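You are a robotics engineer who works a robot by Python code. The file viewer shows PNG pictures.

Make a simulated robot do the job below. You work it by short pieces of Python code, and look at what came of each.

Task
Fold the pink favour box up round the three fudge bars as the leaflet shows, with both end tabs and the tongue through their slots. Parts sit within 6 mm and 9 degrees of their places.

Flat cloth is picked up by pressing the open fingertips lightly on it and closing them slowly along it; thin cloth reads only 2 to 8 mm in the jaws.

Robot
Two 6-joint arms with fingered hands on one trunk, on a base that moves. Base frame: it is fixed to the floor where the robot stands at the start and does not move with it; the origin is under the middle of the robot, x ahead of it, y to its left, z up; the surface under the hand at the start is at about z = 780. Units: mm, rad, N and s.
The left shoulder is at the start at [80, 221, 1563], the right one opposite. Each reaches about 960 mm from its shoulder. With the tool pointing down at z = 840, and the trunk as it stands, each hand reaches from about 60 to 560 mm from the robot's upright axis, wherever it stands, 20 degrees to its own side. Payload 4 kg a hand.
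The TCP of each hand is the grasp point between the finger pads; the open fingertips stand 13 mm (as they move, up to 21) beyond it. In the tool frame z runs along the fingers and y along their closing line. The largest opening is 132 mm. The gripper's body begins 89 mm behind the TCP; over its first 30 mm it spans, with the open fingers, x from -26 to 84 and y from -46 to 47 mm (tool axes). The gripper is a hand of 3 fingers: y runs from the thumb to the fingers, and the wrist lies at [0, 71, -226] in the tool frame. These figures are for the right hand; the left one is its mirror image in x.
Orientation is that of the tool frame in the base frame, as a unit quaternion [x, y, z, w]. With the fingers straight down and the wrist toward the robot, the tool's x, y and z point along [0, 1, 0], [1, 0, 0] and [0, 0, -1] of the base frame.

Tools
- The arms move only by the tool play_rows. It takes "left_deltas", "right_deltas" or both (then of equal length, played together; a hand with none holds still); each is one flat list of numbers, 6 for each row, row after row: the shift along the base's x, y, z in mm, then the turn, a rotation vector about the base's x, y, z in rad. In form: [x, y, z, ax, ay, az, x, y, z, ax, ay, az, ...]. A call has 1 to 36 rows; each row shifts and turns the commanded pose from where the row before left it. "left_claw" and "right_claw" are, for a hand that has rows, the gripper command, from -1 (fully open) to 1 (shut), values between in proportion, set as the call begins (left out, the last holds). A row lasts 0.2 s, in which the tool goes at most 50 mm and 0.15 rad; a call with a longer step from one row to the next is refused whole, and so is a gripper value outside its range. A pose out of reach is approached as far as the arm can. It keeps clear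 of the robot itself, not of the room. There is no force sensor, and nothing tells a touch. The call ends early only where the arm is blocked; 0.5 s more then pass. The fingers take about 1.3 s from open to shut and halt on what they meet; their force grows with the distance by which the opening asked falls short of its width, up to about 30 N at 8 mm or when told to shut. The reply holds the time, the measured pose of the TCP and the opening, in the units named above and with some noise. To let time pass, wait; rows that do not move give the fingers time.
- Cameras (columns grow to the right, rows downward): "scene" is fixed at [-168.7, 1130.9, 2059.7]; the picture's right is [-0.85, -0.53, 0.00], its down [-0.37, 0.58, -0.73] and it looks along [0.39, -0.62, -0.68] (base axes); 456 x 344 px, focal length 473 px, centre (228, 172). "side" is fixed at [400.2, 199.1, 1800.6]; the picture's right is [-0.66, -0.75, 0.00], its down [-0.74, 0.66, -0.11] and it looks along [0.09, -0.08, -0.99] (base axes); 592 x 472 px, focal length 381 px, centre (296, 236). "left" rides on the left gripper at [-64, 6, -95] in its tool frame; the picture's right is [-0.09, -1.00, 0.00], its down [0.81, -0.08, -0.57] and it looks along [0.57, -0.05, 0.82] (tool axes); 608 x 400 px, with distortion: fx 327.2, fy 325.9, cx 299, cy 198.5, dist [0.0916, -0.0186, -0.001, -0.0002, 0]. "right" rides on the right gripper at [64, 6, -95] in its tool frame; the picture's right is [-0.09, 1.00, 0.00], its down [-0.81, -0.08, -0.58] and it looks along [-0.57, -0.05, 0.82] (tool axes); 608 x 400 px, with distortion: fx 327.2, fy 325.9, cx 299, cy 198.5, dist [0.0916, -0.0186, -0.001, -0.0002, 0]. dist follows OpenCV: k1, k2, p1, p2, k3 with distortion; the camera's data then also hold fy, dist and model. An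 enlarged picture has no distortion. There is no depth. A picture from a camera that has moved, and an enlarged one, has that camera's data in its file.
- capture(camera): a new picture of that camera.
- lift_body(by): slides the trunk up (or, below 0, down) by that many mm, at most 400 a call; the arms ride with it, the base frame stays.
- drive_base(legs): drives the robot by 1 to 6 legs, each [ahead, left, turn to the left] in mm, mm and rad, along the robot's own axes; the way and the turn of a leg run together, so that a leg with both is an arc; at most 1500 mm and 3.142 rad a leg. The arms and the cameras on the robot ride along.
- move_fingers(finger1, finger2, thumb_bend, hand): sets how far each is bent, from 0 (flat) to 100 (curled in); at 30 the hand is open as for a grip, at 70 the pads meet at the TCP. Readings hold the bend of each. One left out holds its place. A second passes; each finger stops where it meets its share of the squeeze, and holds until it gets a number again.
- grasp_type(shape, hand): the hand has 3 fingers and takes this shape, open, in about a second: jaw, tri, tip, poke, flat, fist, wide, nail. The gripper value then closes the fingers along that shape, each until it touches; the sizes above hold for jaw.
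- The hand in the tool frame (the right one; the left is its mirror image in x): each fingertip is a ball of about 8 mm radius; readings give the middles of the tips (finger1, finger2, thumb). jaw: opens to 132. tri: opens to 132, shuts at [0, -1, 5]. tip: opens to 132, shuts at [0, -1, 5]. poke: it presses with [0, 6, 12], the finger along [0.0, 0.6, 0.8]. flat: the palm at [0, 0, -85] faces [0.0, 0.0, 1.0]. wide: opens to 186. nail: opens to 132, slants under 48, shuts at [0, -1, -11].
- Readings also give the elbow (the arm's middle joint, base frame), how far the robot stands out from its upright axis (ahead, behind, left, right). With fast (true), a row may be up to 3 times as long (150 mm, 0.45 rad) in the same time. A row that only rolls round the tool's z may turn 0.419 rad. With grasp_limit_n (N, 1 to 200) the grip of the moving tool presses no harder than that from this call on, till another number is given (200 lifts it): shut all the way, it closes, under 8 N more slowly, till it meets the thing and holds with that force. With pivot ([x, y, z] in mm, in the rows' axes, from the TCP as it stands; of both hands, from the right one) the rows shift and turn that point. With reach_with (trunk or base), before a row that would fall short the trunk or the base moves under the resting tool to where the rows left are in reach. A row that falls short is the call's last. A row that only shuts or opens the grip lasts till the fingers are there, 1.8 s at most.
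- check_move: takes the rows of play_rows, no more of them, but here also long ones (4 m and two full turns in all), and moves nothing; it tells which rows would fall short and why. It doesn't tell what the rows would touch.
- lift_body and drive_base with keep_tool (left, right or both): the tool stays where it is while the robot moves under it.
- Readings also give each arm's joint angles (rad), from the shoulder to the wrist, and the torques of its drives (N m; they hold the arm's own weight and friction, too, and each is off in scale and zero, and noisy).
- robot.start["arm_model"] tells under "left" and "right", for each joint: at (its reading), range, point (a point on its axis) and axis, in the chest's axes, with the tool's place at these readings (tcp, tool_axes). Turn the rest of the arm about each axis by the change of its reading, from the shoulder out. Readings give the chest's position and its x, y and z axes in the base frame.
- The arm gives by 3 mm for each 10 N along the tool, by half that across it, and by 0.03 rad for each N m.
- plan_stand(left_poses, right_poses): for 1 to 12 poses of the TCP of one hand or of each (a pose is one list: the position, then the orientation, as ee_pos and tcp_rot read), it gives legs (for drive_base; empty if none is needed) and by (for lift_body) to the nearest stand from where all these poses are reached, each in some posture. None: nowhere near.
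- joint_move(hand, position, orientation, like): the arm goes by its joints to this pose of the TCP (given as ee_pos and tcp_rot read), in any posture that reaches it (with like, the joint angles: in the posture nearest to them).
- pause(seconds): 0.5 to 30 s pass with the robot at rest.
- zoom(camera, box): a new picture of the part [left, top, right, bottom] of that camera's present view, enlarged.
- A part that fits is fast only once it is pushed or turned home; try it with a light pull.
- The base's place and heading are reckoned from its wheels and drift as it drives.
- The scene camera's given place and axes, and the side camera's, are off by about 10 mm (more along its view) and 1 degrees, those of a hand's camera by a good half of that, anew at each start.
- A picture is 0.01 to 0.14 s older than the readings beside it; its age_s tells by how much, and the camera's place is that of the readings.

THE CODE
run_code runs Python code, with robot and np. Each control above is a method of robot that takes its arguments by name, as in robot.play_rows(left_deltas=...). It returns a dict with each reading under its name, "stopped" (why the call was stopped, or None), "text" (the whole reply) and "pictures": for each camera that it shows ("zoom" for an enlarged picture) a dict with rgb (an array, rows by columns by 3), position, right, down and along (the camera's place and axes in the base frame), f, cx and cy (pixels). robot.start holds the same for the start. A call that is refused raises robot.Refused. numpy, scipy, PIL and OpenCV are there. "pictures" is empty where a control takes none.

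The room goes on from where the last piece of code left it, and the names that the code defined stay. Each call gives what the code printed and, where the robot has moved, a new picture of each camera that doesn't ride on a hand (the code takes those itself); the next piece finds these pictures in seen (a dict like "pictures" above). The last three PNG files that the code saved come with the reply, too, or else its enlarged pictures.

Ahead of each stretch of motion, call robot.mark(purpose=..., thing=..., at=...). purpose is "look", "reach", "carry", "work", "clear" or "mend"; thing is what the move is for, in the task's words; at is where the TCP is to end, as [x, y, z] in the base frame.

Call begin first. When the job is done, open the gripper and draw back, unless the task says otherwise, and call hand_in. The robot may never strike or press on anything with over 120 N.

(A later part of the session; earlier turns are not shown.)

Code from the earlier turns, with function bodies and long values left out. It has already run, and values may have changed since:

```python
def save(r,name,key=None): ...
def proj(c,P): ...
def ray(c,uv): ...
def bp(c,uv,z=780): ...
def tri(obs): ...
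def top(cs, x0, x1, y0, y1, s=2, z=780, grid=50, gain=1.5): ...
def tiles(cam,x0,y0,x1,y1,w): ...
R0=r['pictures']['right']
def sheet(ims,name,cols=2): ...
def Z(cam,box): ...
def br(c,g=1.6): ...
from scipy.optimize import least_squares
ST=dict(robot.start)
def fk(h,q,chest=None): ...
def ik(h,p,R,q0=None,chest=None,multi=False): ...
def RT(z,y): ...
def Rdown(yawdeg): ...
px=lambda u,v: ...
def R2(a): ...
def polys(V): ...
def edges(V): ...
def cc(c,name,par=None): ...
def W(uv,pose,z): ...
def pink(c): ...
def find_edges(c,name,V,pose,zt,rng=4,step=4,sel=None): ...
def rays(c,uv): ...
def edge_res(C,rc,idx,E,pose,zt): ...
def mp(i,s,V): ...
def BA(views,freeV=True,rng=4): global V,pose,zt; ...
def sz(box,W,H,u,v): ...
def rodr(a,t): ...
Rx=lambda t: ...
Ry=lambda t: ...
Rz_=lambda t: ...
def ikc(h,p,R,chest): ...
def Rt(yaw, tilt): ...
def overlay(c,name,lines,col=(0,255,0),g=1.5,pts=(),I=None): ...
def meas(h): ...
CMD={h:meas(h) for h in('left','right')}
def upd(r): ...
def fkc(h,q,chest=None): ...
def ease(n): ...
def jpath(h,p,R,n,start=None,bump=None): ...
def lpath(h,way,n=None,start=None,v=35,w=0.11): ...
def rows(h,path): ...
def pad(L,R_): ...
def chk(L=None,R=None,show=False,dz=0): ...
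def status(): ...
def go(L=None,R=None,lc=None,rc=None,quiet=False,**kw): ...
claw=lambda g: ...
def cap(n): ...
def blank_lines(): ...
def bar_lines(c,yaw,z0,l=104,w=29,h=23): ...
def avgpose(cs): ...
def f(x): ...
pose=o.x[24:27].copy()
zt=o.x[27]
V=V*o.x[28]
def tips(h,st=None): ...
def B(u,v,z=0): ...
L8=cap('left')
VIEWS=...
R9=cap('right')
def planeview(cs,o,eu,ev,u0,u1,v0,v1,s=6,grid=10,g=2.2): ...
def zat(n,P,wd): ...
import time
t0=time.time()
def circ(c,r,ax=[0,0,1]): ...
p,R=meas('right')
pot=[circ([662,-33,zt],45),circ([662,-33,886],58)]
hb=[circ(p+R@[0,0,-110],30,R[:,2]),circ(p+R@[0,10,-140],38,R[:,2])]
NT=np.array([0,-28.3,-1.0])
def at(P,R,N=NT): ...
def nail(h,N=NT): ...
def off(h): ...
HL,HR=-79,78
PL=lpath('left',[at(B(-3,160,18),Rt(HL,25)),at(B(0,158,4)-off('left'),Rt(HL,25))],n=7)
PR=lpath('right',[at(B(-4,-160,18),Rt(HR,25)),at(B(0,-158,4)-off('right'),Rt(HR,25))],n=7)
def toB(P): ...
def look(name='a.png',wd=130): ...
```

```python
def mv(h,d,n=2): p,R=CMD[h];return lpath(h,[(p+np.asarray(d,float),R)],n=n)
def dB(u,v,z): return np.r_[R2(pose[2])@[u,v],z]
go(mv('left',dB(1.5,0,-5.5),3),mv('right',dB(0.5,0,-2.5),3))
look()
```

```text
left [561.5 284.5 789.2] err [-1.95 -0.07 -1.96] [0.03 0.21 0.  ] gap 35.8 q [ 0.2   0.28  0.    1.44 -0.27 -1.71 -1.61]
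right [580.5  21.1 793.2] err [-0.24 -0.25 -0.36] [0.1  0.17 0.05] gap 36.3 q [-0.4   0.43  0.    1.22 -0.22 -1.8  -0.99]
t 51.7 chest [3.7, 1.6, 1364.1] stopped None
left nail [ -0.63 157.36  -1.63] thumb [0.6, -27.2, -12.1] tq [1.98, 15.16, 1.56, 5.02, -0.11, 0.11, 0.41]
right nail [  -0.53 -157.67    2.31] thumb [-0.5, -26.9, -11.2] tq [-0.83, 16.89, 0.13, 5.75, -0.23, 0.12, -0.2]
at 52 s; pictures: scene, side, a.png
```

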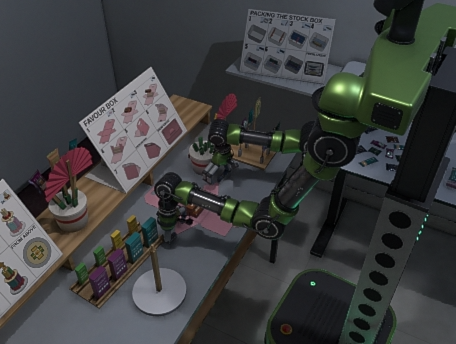

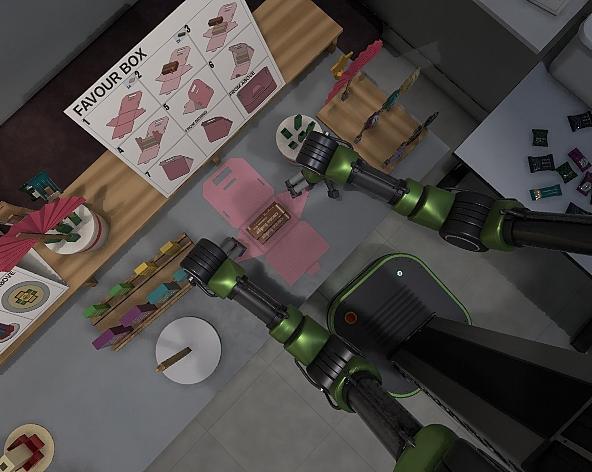

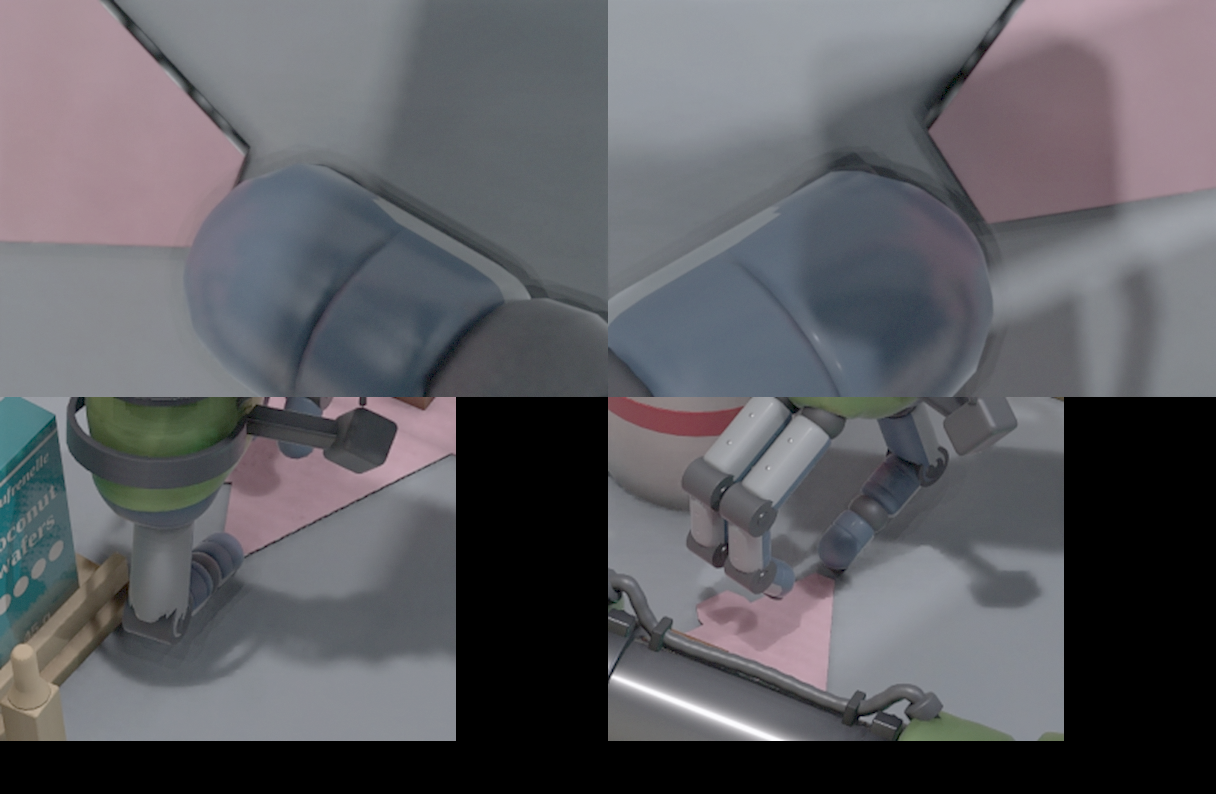

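```python
go(mv('left',dB(0,0,-2),3)+[ (CMD['left'][0]+dB(0,0,-2),CMD['left'][1]) ],mv('right',dB(0,0,-5.5),3))
look()
```

```text
left [562.6 285.3 789.7] err [-0.85  0.73  0.54] [ 0.15  0.2  -0.11] gap 35.8 q [ 0.19  0.28  0.    1.43 -0.27 -1.71 -1.61]
right [580.7  20.8 789.4] err [-0.04 -0.55  1.34] [-0.25  0.3   0.19] gap 36.6 q [-0.41  0.43  0.    1.2  -0.22 -1.78 -0.99]
t 52.6 chest [3.6, 0.8, 1364.3] stopped None
left nail [  0.56 158.13  -1.08] thumb [0.6, -27.2, -12.1] tq [1.25, 13.9, 1.75, 4.3, 0.06, -0.05, 0.39]
right nail [  -0.32 -158.06   -1.32] thumb [-0.4, -25.5, -11.9] tq [-2.31, 15.4, 0.12, 4.79, 0.04, 0.27, -0.2]
at 53 s; pictures: scene, side, a.png
```

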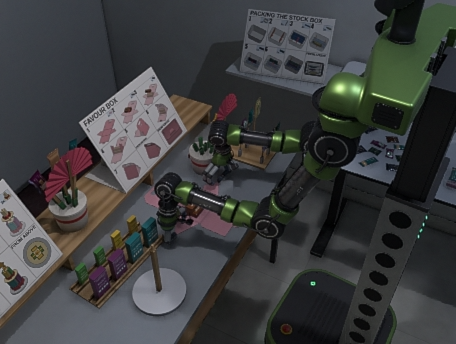

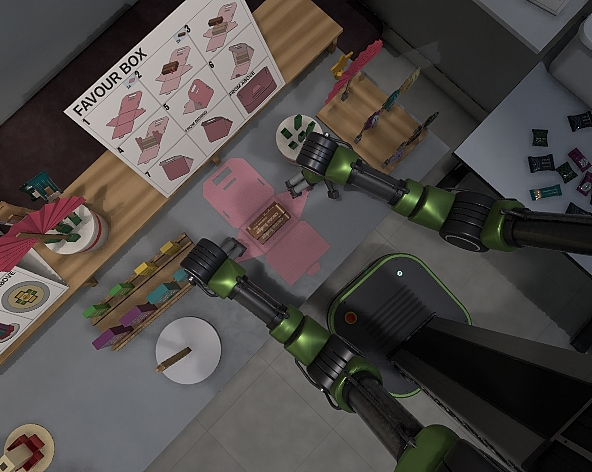

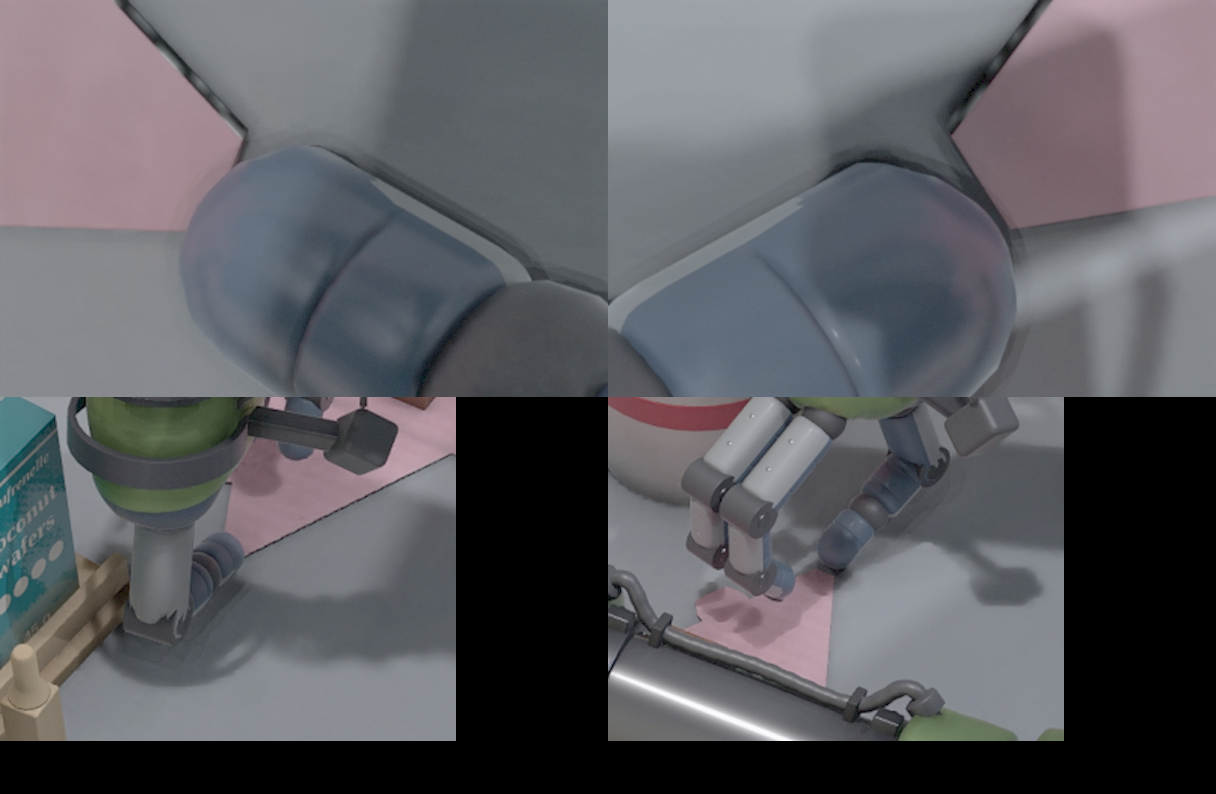

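```python
def hold(P,n=1): return list(P)+[P[-1]]*n
robot.mark(purpose='work',thing='end flaps of the favour box',at=[562,277,790])
go(hold(mv('left',dB(0,-8,0),4)),hold(mv('right',dB(0,8,0),4)))
look()
```

```text
left [562.5 279.2 790.8] err [-1.42  2.62  1.64] [ 0.53  0.01 -0.06] gap 37.2 q [ 0.18  0.28  0.    1.44 -0.27 -1.71 -1.6 ]
right [579.6  25.4 791.3] err [-0.67 -3.93  3.24] [-0.59  0.22  0.16] gap 37.0 q [-0.41  0.45  0.    1.19 -0.23 -1.79 -0.98]
t 54.2 chest [2.2, -0.1, 1363.5] stopped None
left nail [  0.13 152.11   0.17] thumb [0.4, -28.4, -12.8] tq [-1.29, 11.5, 1.92, 3.31, 1.73, -0.38, 0.29]
right nail [  -1.15 -153.47    0.72] thumb [-0.3, -29.4, -11.1] tq [-5.72, 13.39, -0.13, 3.88, 1.78, 0.4, -0.49]
at 54 s; pictures: scene, side, a.png
```

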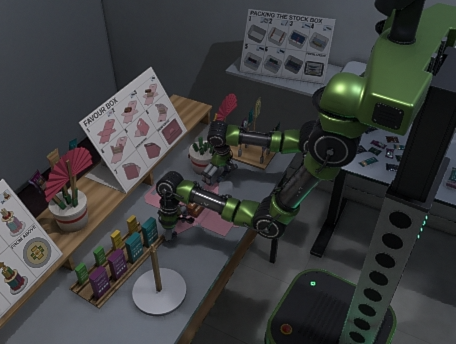

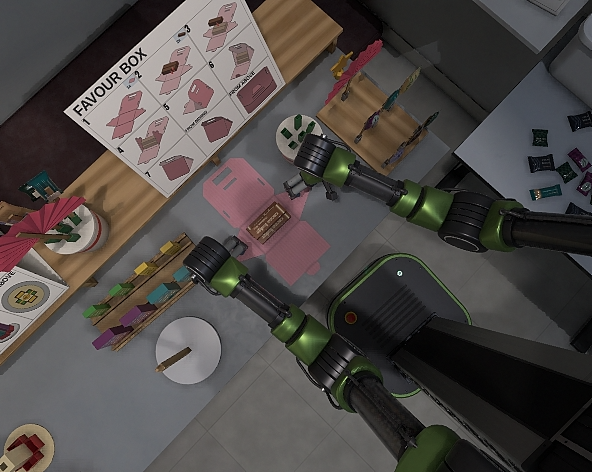

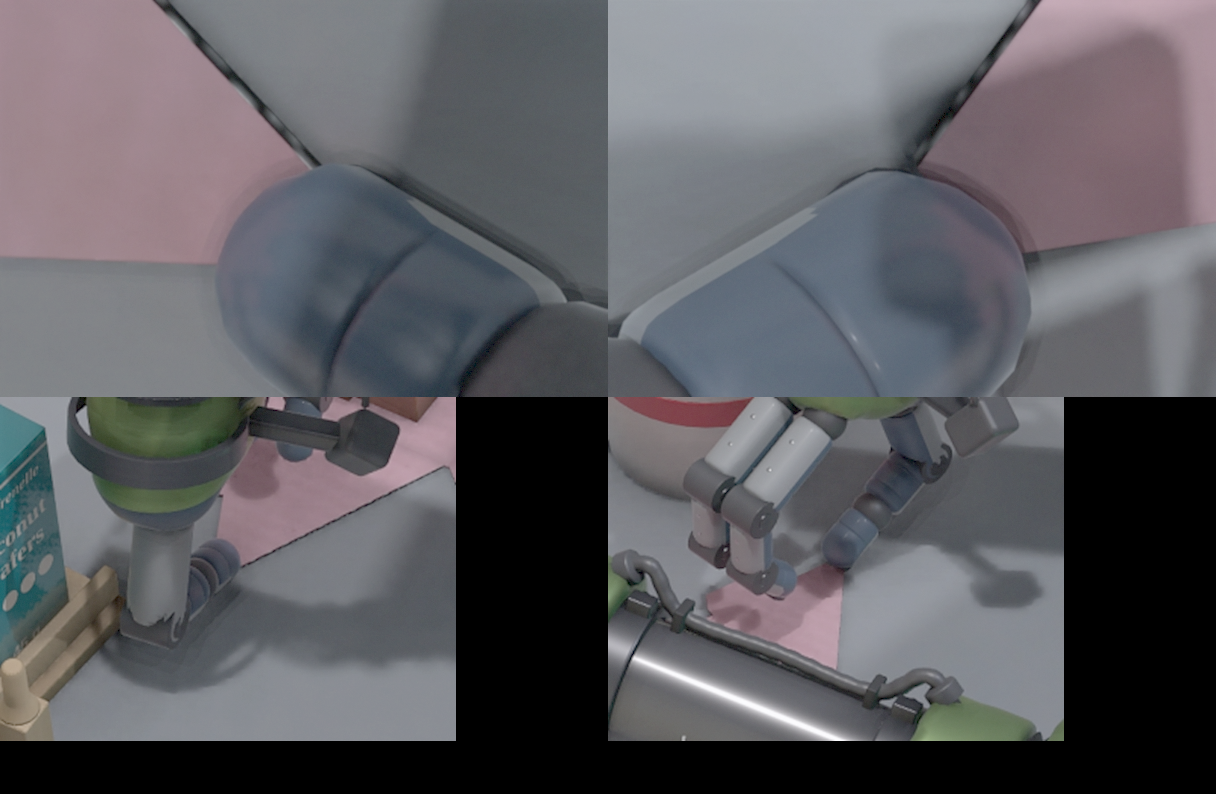

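```python
go(hold(mv('left',dB(0,-4,0.6),3)),hold(mv('right',dB(0.5,4,0.9),3)))
look()
def fitpose(views,sel,rng=5,p0=None):
    po=(pose if p0 is None else p0).copy();E=edges(V)
    for it in range(2):
        data=[]
        for n,c in views:
            ob=find_edges(c,n,V,po,zt,rng if it==0 else 3,sel=sel)
            if len(ob)>2: data.append((cc(c,n),rays(c,ob[:,1:]),ob[:,0].astype(int)))
        o=least_squares(lambda x:np.concatenate([edge_res(C,rc,i,E,x,zt) for C,rc,i in data]),po,loss='soft_l1',f_scale=.4,x_scale=[1,1,.01]);po=o.x
    print('fit',po[:2],np.degrees(po[2]).round(2),'n',len(o.fun),'rms',o.fun.std().round(2));return po
flat=lambda p:abs(p[1])<77
fitpose([('side',c) for c in tiles('side',195,150,340,295,100)],flat)
sheet([overlay(cap(h),h,blank_lines(),pts=[(tips(h)[2],8)]) for h in('left','right')],'b.png')
```

```text
left [563.1 278.9 791.5] err [-1.06  6.31  1.74] [ 0.75  0.   -0.17] gap 37.6 q [ 0.18  0.28  0.    1.45 -0.28 -1.72 -1.59]
right [580.7  27.8 792. ] err [ 0.17 -5.55  3.04] [-1.09  0.02  0.22] gap 38.2 q [-0.42  0.45  0.    1.19 -0.23 -1.79 -0.98]
t 55.7 chest [2.1, 0.1, 1363.4] stopped None
left nail [  0.76 151.82   0.98] thumb [0.2, -30.6, -11.1] tq [-5.17, 10.59, 1.6, 3.21, 3.93, -0.56, 0.28]
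right nail [   0.15 -151.24    1.63] thumb [1.0, -30.4, -10.9] tq [-9.05, 15.65, 0.03, 4.93, 3.53, 1.51, -0.47]
fit [566.71 152.53] 3.35 n 268 rms 0.43
at 56 s; pictures: scene, side, a.png, b.png
```

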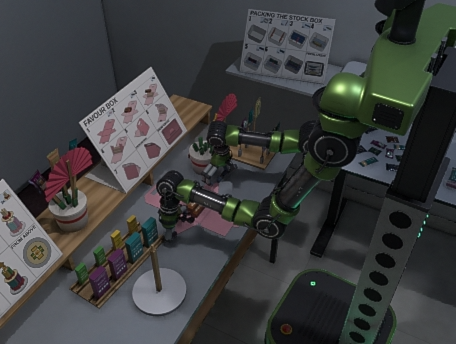

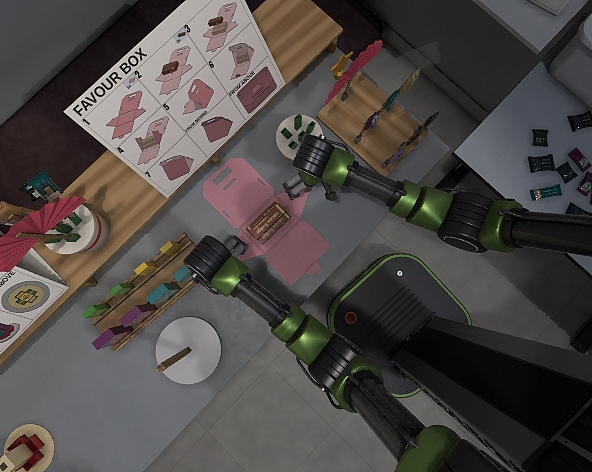

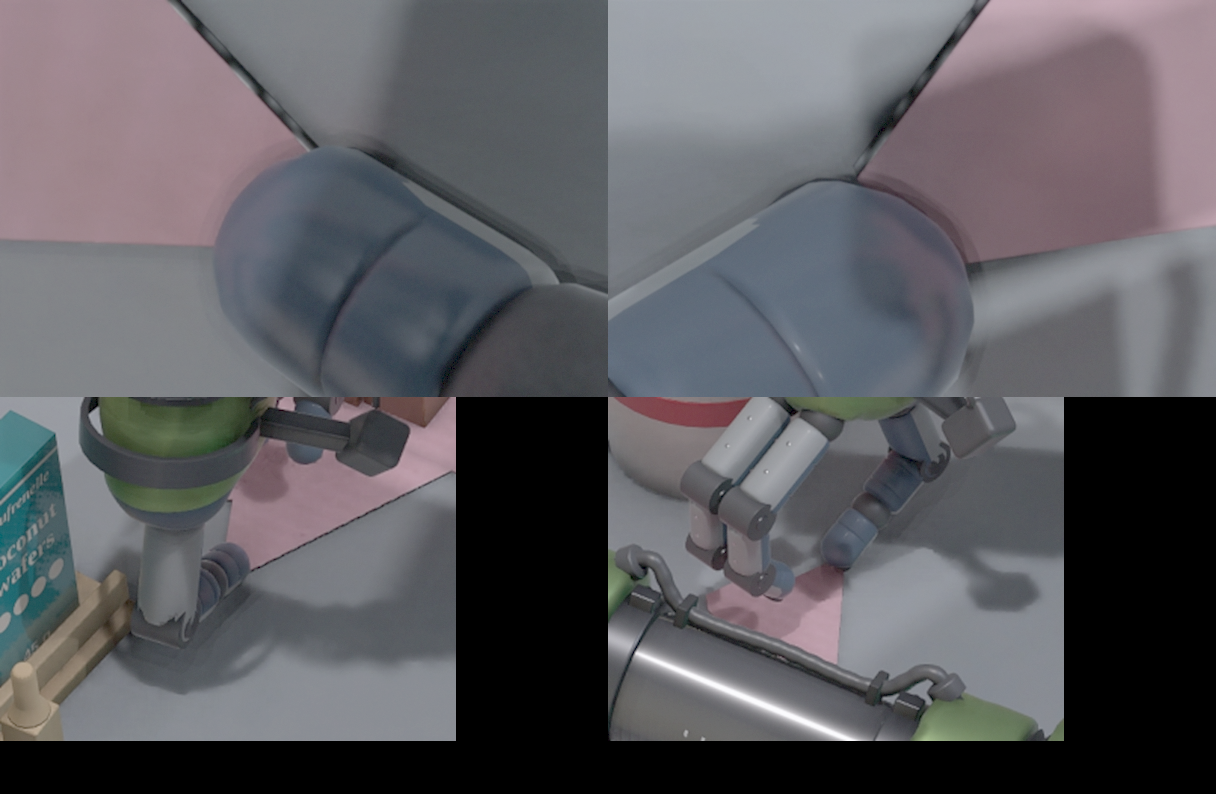

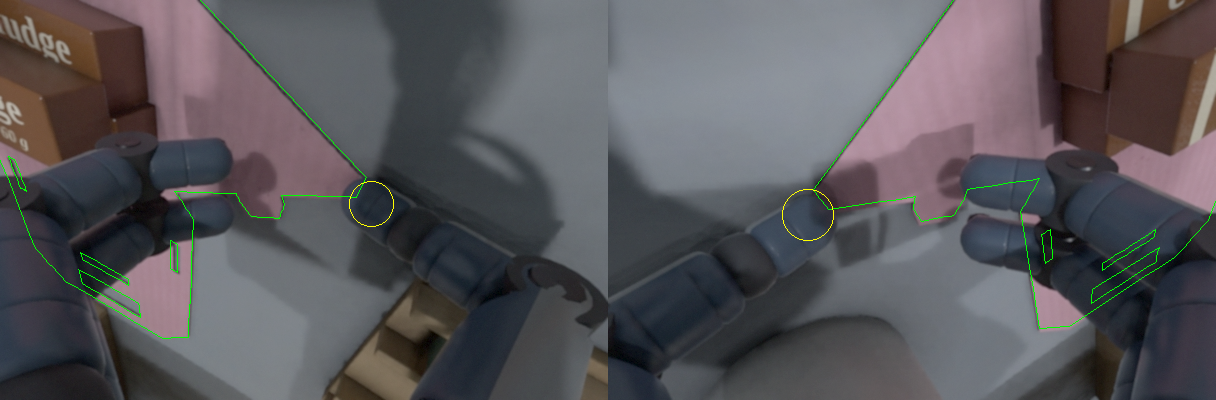

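```python
HV=64.0
def cn(h): p,R=CMD[h];return toB(p+R@NT)
print(cn('left'),cn('right'))
def endpose(h,th,r,tilt,u=None,z0=0.):
    s=1 if h=='left' else -1;t=np.radians(th)
    return at(B(U0[h] if u is None else u,s*(HV+r*np.cos(t)),z0+r*np.sin(t)),Rt(HL if s>0 else HR,tilt))
U0={h:cn(h)[0] for h in CMD}
seq=[(1,82.5),(3,83.5),(6,84.5),(9,85.5),(12,86),(15,86)]
P={h:hold([endpose(h,th,r,25) for th,r in seq]) for h in CMD}
robot.mark(purpose='work',thing='end flaps of the favour box',at=[float(x) for x in P['left'][-1][0]])
go(P['left'],P['right'])
look()
sheet([overlay(cap(h),h,blank_lines(),pts=[(tips(h)[2],8)]) for h in('left','right')],'b.png')
```

```text
[  1.36 145.31  -1.1 ] [   0.23 -145.45   -1.9 ]
left [562.9 279.6 813.4] err [-1.15  5.25  0.28] [ 0.42 -0.   -0.06] gap 35.1 q [ 0.18  0.28  0.    1.5  -0.28 -1.78 -1.61]
right [581.1  26.5 815.3] err [ 0.47 -5.24  2.18] [-0.61  0.11  0.13] gap 35.3 q [-0.42  0.44  0.    1.26 -0.23 -1.86 -1.  ]
t 57.7 chest [2.7, 0.4, 1363.4] stopped None
left nail [  0.55 152.46  22.72] thumb [0.2, -25.5, -13.5] tq [-4.57, 13.04, 1.66, 4.14, 3.4, -0.21, 0.42]
right nail [   0.43 -152.46   24.72] thumb [0.1, -25.1, -13.0] tq [-7.57, 17.67, 0.14, 6.3, 2.82, 1.11, -0.36]
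at 58 s; pictures: scene, side, a.png, b.png
```

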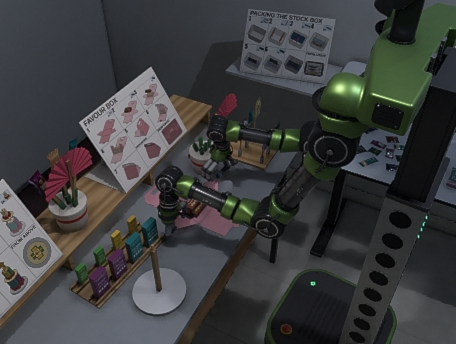

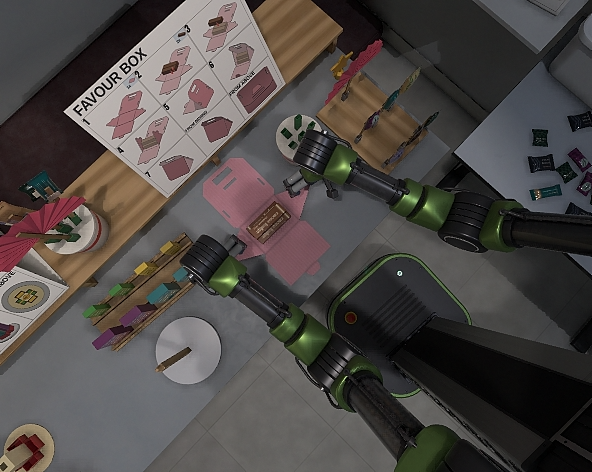

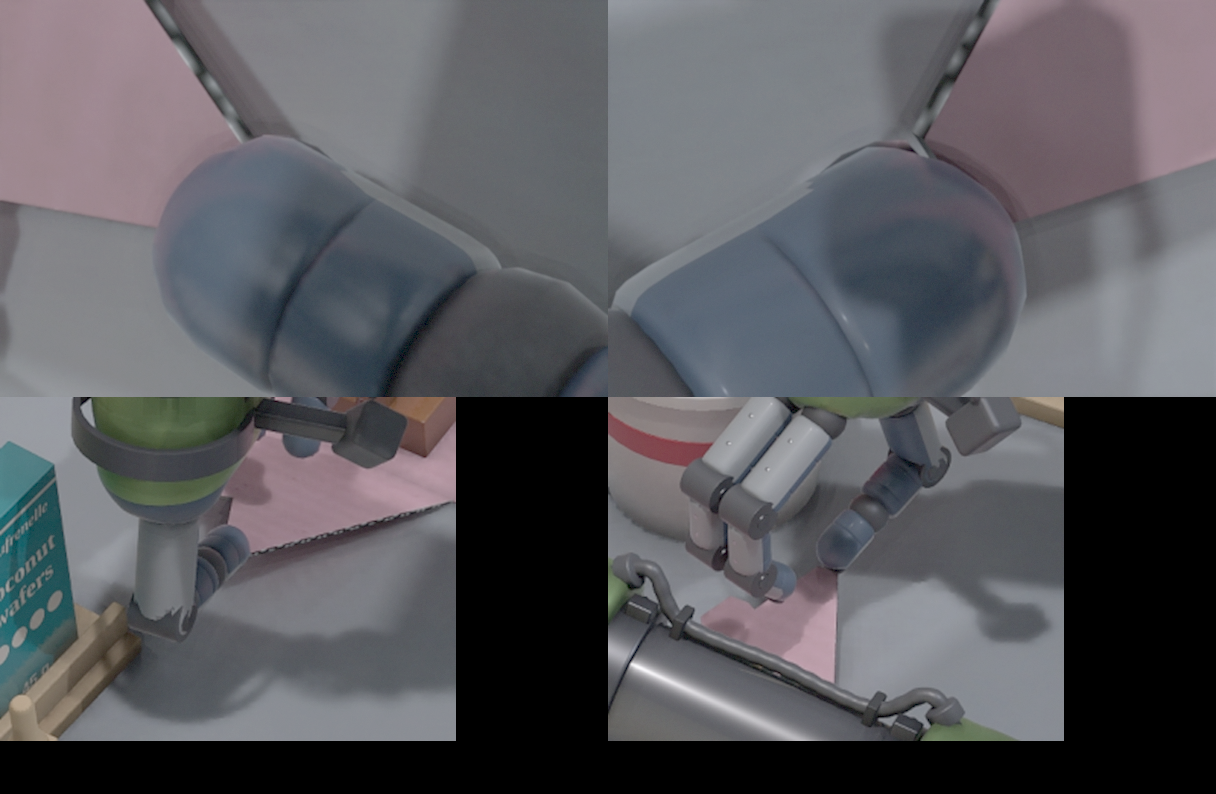

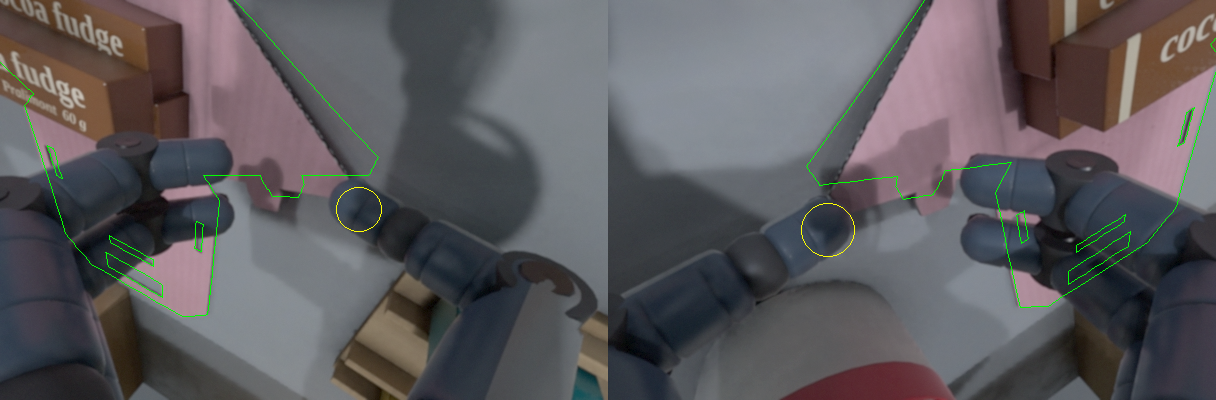

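```python
ths=15+47*ease(9)
P={h:hold([endpose(h,th,np.interp(th,[15,30,62],[86,87.5,87.8]),np.interp(th,[15,62],[25,38])) for th in ths]) for h in CMD}
chk(P['left'],P['right'])
robot.mark(purpose='work',thing='end flaps of the favour box',at=[float(x) for x in P['left'][-1][0]])
go(P['left'],P['right'])
look()
def B3(q):
    q=np.asarray(q,float);return np.concatenate([q[...,:2]@R2(pose[2]).T+pose[:2],q[...,2:]+zt],-1)
HZ=0.75
def endpoly(s,th):
    q=V[3:13];r=-q[:,1]-HV;t=np.radians(th);return np.stack([q[:,0],s*(HV+r*np.cos(t)),HZ+r*np.sin(t)],1)
def backpts(q,th):
    q=np.asarray(q,float);r=q[...,0]-49.1;t=np.radians(th);return np.stack([49.1+r*np.cos(t),q[...,1],HZ+r*np.sin(t)],-1)
def frontpts(q,th):
    q=np.asarray(q,float);r=-q[...,0]-48.6;t=np.radians(th);return np.stack([-48.6-r*np.cos(t),q[...,1],HZ+r*np.sin(t)],-1)
def model(el=0,er=0,bk=0,fr=0,tg=0):
    m=V*[1,-1];cl=lambda p:np.vstack([p,p[:1]])
    Ls=[endpoly(1,el),endpoly(-1,er),backpts(cl(np.vstack([V[:4],m[:4][::-1]])),bk)]+[backpts(cl(p),bk) for p in polys(V)[1:]]
    Ls.append(frontpts(cl(np.vstack([V[12:15],m[12:15][::-1]])),fr))
    q=np.vstack([V[15:18],m[15:18][::-1]]);r=-q[:,0]-158.6;t=np.radians(fr+tg);h=frontpts([-158.6,0],fr)
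    Ls.append(np.stack([h[0]-r*np.cos(t),q[:,1],h[2]+r*np.sin(t)],1))
    return [B3(x) for x in Ls]
sheet([overlay(cap(h),h,model(62,62),pts=[(tips(h)[2],8)]) for h in('left','right')],'b.png')
```

```text
left 10 max step 10.9 0.033 D 579
  qmin [ 0.18  0.3   0.    1.49 -0.25 -1.91 -1.63] qmax [ 0.2   0.3   0.    1.61 -0.04 -1.78 -1.59]
right 10 max step 10.9 0.033 D 626
  qmin [-0.42  0.42  0.    1.25 -0.21 -1.88 -0.99] qmax [-0.4   0.46  0.    1.43 -0.03 -1.85 -0.96]
every row is in reach
left fingertips at the last pose, as now bent (base frame): [[555.0, 221.0, 898.0], [579.0, 225.0, 898.0], [559.0, 264.0, 868.0]]
right fingertips at the last pose, as now bent (base frame): [[568.0, 86.0, 897.0], [592.0, 81.0, 897.0], [572.0, 43.0, 867.0]]
left [564.4 236.2 873.2] err [-1.51  0.53 -0.77] [0.08 0.27 0.33] gap 36.2 q [ 0.2   0.28  0.    1.64 -0.04 -1.92 -1.59]
right [577.3  68.5 873. ] err [-0.22 -1.93 -0.97] [0.17 0.21 0.06] gap 36.8 q [-0.41  0.41  0.    1.45 -0.03 -1.88 -0.96]
t 60.2 chest [3.5, 1.0, 1363.9] stopped None
left nail [ -0.32 105.85  76.81] thumb [0.3, -28.1, -11.9] tq [2.07, 15.5, 1.42, 5.48, 0.21, -0.04, 0.29]
right nail [  -0.13 -107.09   76.51] thumb [-0.1, -27.8, -11.6] tq [-0.76, 17.27, 0.14, 5.82, 0.1, 0.24, -0.16]
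at 60 s; pictures: scene, side, a.png, b.png
```

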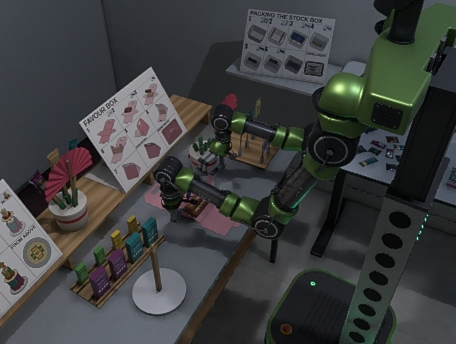

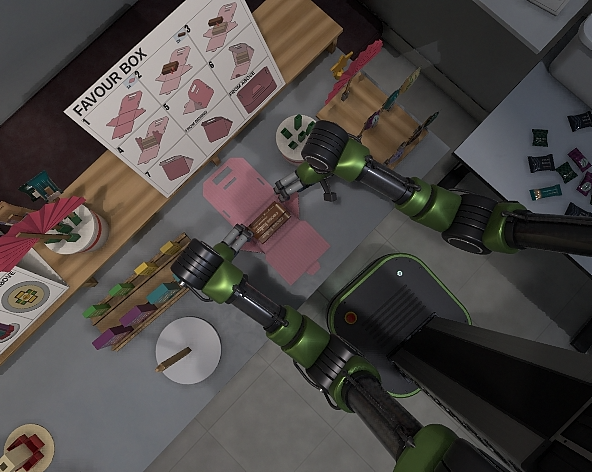

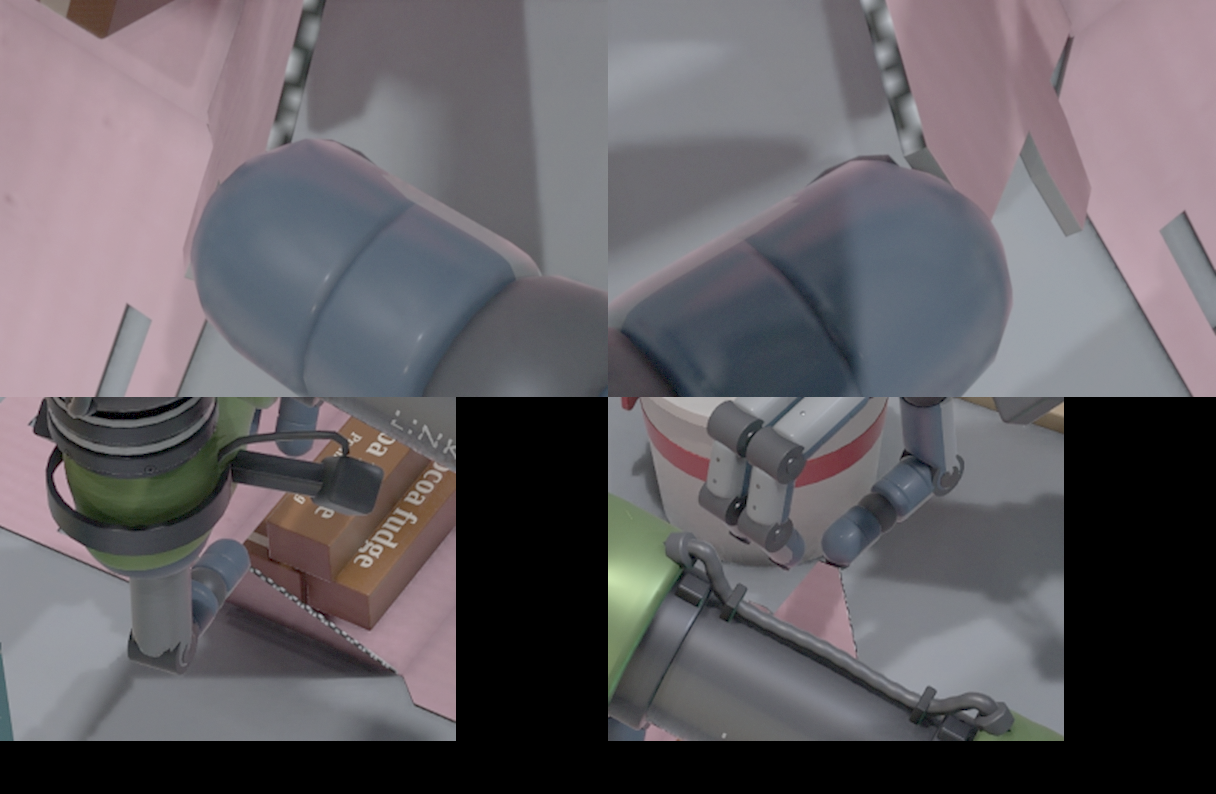

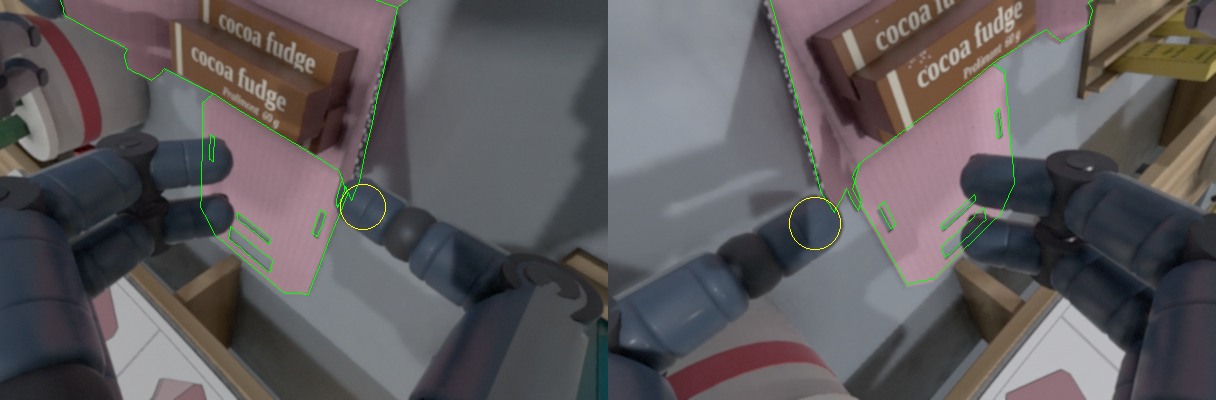

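```python
ths=62+38.5*ease(9)
P={h:hold([endpose(h,th,np.interp(th,[62,85,101],[87.8,87,85]),np.interp(th,[62,100],[38,56])) for th in ths]) for h in CMD}
chk(P['left'],P['right'])
robot.mark(purpose='work',thing='end flaps of the favour box',at=[float(x) for x in P['left'][-1][0]])
go(P['left'],P['right'])
look(wd=200)
sheet([overlay(cap(h),h,model(101,101),pts=[(tips(h)[2],8)]) for h in('left','right')],'b.png')
```

```text
left 10 max step 7.9 0.047 D 557
  qmin [ 0.2   0.27  0.    1.59 -0.02 -1.91 -1.59] qmax [ 0.23  0.3   0.    1.62  0.29 -1.85 -1.53]
right 10 max step 7.9 0.047 D 589
  qmin [-0.41  0.35  0.    1.44 -0.01 -1.86 -0.96] qmax [-0.4   0.41  0.    1.48  0.23 -1.65 -0.92]
every row is in reach
left fingertips at the last pose, as now bent (base frame): [[556.0, 178.0, 913.0], [579.0, 183.0, 913.0], [562.0, 211.0, 869.0]]
right fingertips at the last pose, as now bent (base frame): [[562.0, 128.0, 912.0], [585.0, 123.0, 912.0], [567.0, 95.0, 868.0]]
left [567.4 185.9 885.1] err [-0.64  0.71 -1.25] [-0.13  0.12  0.24] gap 36.2 q [ 0.24  0.25  0.    1.61  0.29 -1.86 -1.53]
right [573.1 119.3 886. ] err [ 0.21 -1.63 -0.35] [0.13 0.08 0.09] gap 36.8 q [-0.4   0.34  0.    1.49  0.23 -1.66 -0.92]
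t 62.8 chest [3.2, 1.1, 1363.9] stopped None
left nail [ 0.64 49.19 82.36] thumb [0.0, -27.4, -12.4] tq [2.26, 13.56, 1.18, 6.06, 0.4, 0.05, 0.4]
right nail [  0.34 -50.1   83.26] thumb [0.0, -27.0, -12.4] tq [-1.0, 16.06, 0.07, 6.56, 0.19, 0.35, -0.2]
at 63 s; pictures: scene, side, a.png, b.png
```

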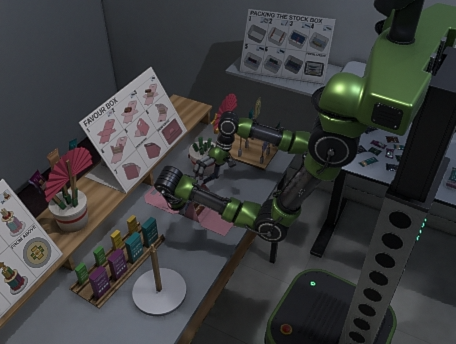

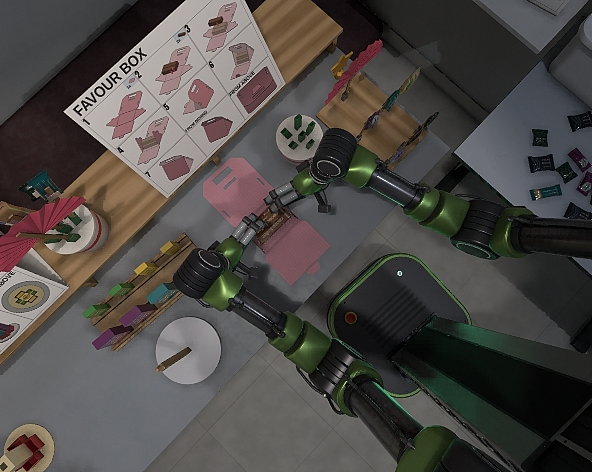

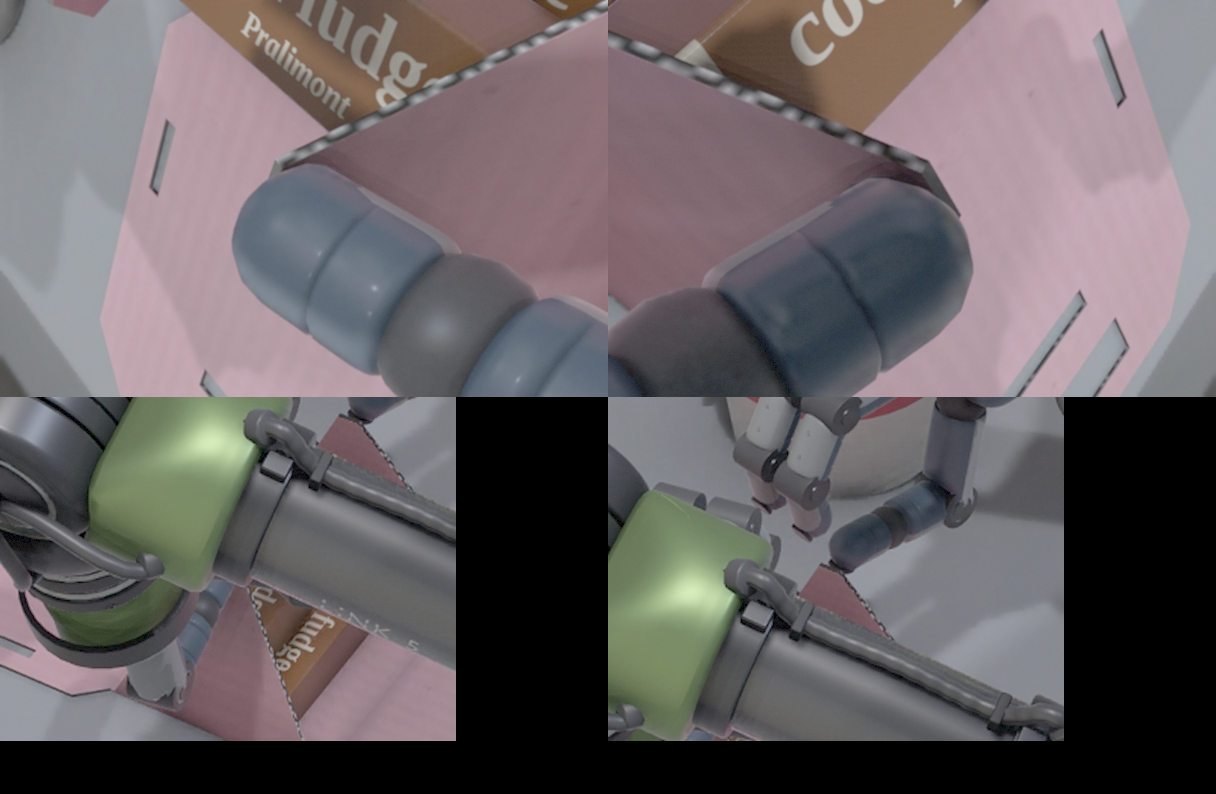

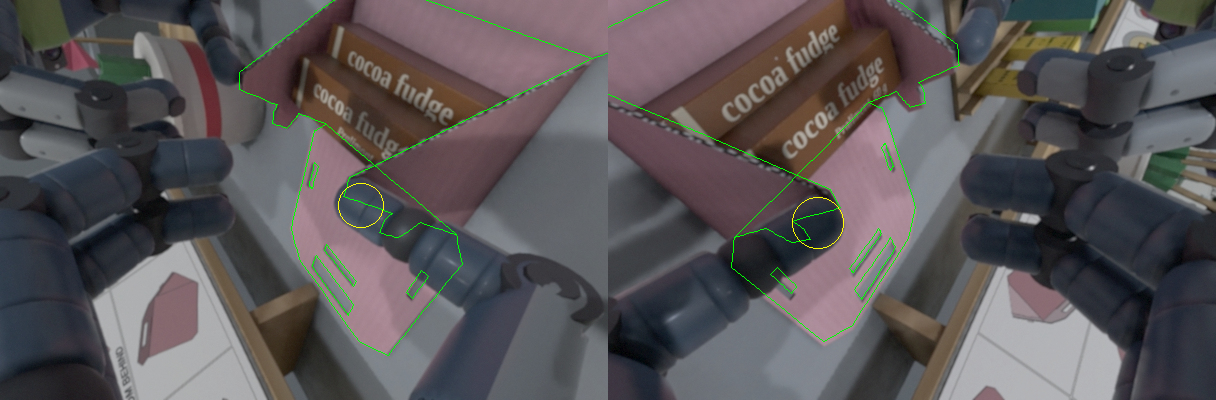

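```python
P={h:hold([endpose(h,th,84.5,56) for th in(101.8,102.8)],5) for h in CMD}
go(P['left'],P['right'])
for h in CMD: print(ST[h+'_joint torques'])
a=[overlay(Z('left',[220,20,400,140]),'left',model(102.5,102.5)),overlay(Z('right',[230,10,410,130]),'right',model(102.5,102.5))]
ths=102.8-22*ease(6)
P={h:hold([endpose(h,th,84.5+0.05*(102.8-th),np.interp(th,[62,100],[42,56])) for th in ths],2) for h in CMD}
robot.mark(purpose='clear',thing='end flaps of the favour box',at=[float(x) for x in P['left'][-1][0]])
go(P['left'],P['right'])
sheet(a+[overlay(cap(h),h,model(90,90)[:2]+model(82,82)[:2],pts=[(tips(h)[2],8)]) for h in('left','right')],'b.png')
```

```text
left [566.6 185.  885.3] err [-1.63  3.02  0.19] [0.27 0.3  0.03] gap 37.0 q [ 0.23  0.25  0.    1.61  0.29 -1.86 -1.52]
right [572.8 120.3 883.5] err [ 0.1  -3.85 -1.61] [-0.24  0.02  0.03] gap 37.1 q [-0.41  0.34  0.    1.49  0.22 -1.66 -0.92]
t 64.4 chest [3.6, 0.6, 1363.4] stopped None
[-0.94, 12.94, 1.82, 4.4, 1.54, -0.27, 0.28]
[-4.48, 15.18, -0.05, 5.88, 1.35, 0.67, -0.41]
left [564.5 212.2 885.1] err [-2.34  0.52  0.11] [-0.09  0.1   0.04] gap 36.9 q [ 0.24  0.27  0.    1.63  0.17 -1.91 -1.56]
right [574.5  94.1 884.6] err [-0.66 -0.33 -0.39] [0.14 0.02 0.29] gap 36.2 q [-0.39  0.35  0.    1.51  0.13 -1.77 -0.94]
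t 66.2 chest [4.1, 0.8, 1363.4] stopped None
at 66 s; pictures: scene, side, b.png
```

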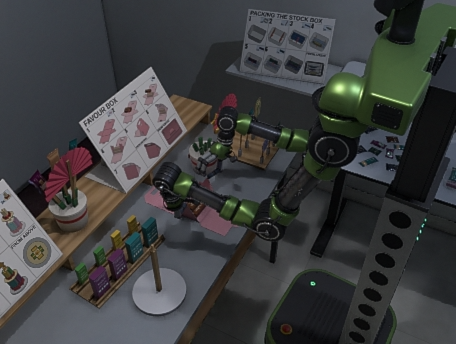

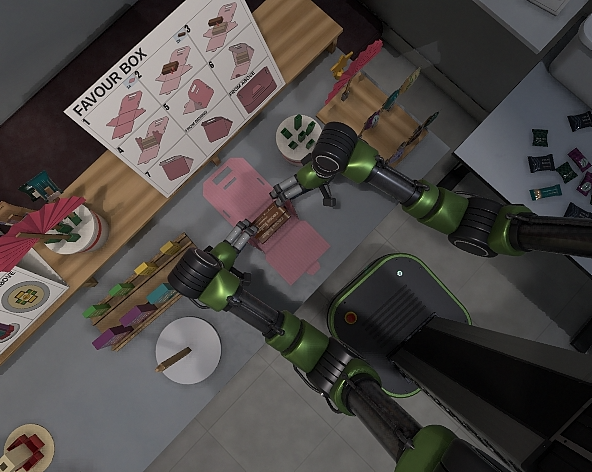

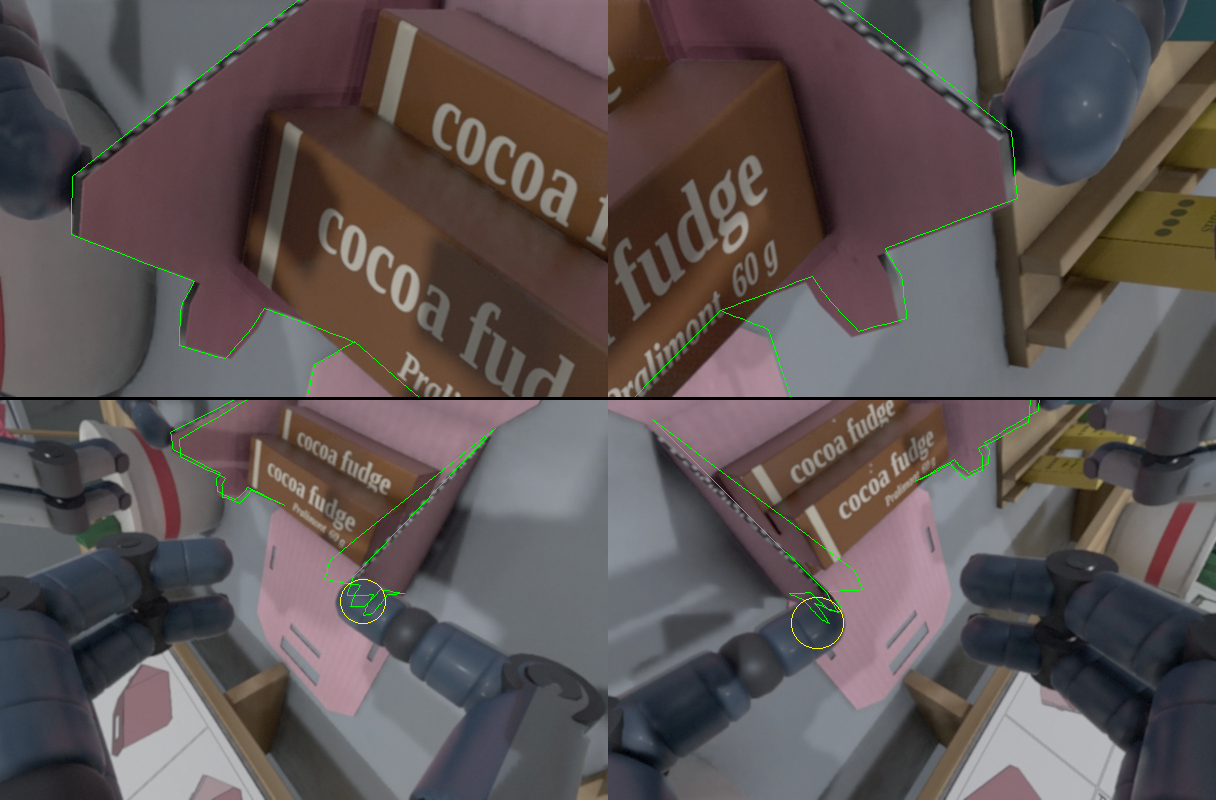

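```python
seq=[(77,86,47),(72,86.5,45),(66,87.5,43),(61,90,41),(57,96,39),(56,104,38)]
P={h:hold([endpose(h,*s) for s in seq],1) for h in CMD}
robot.mark(purpose='clear',thing='end flaps of the favour box',at=[float(x) for x in P['left'][-1][0]])
go(P['left'],P['right'])
sheet([overlay(cap(h),h,model(70,70),pts=[(tips(h)[2],8)]) for h in('left','right')]+[overlay(zat('side',B(0,0,40),100),'side',model(70,70)),overlay(zat('scene',B(0,0,40),100),'scene',model(70,70))],'b.png')
```

```text
left [563.6 253.3 880.7] err [-1.31  0.73 -1.96] [-0.1  -0.04  0.18] gap 36.9 q [ 0.24  0.29  0.    1.64 -0.04 -1.94 -1.63]
right [579.5  52.8 881.4] err [ 0.99 -0.73 -1.26] [-0.21  0.11 -0.23] gap 36.2 q [-0.38  0.39  0.    1.5  -0.03 -1.91 -0.99]
t 68.0 chest [4.0, 1.8, 1364.5] stopped None
at 68 s; pictures: scene, side, b.png
```

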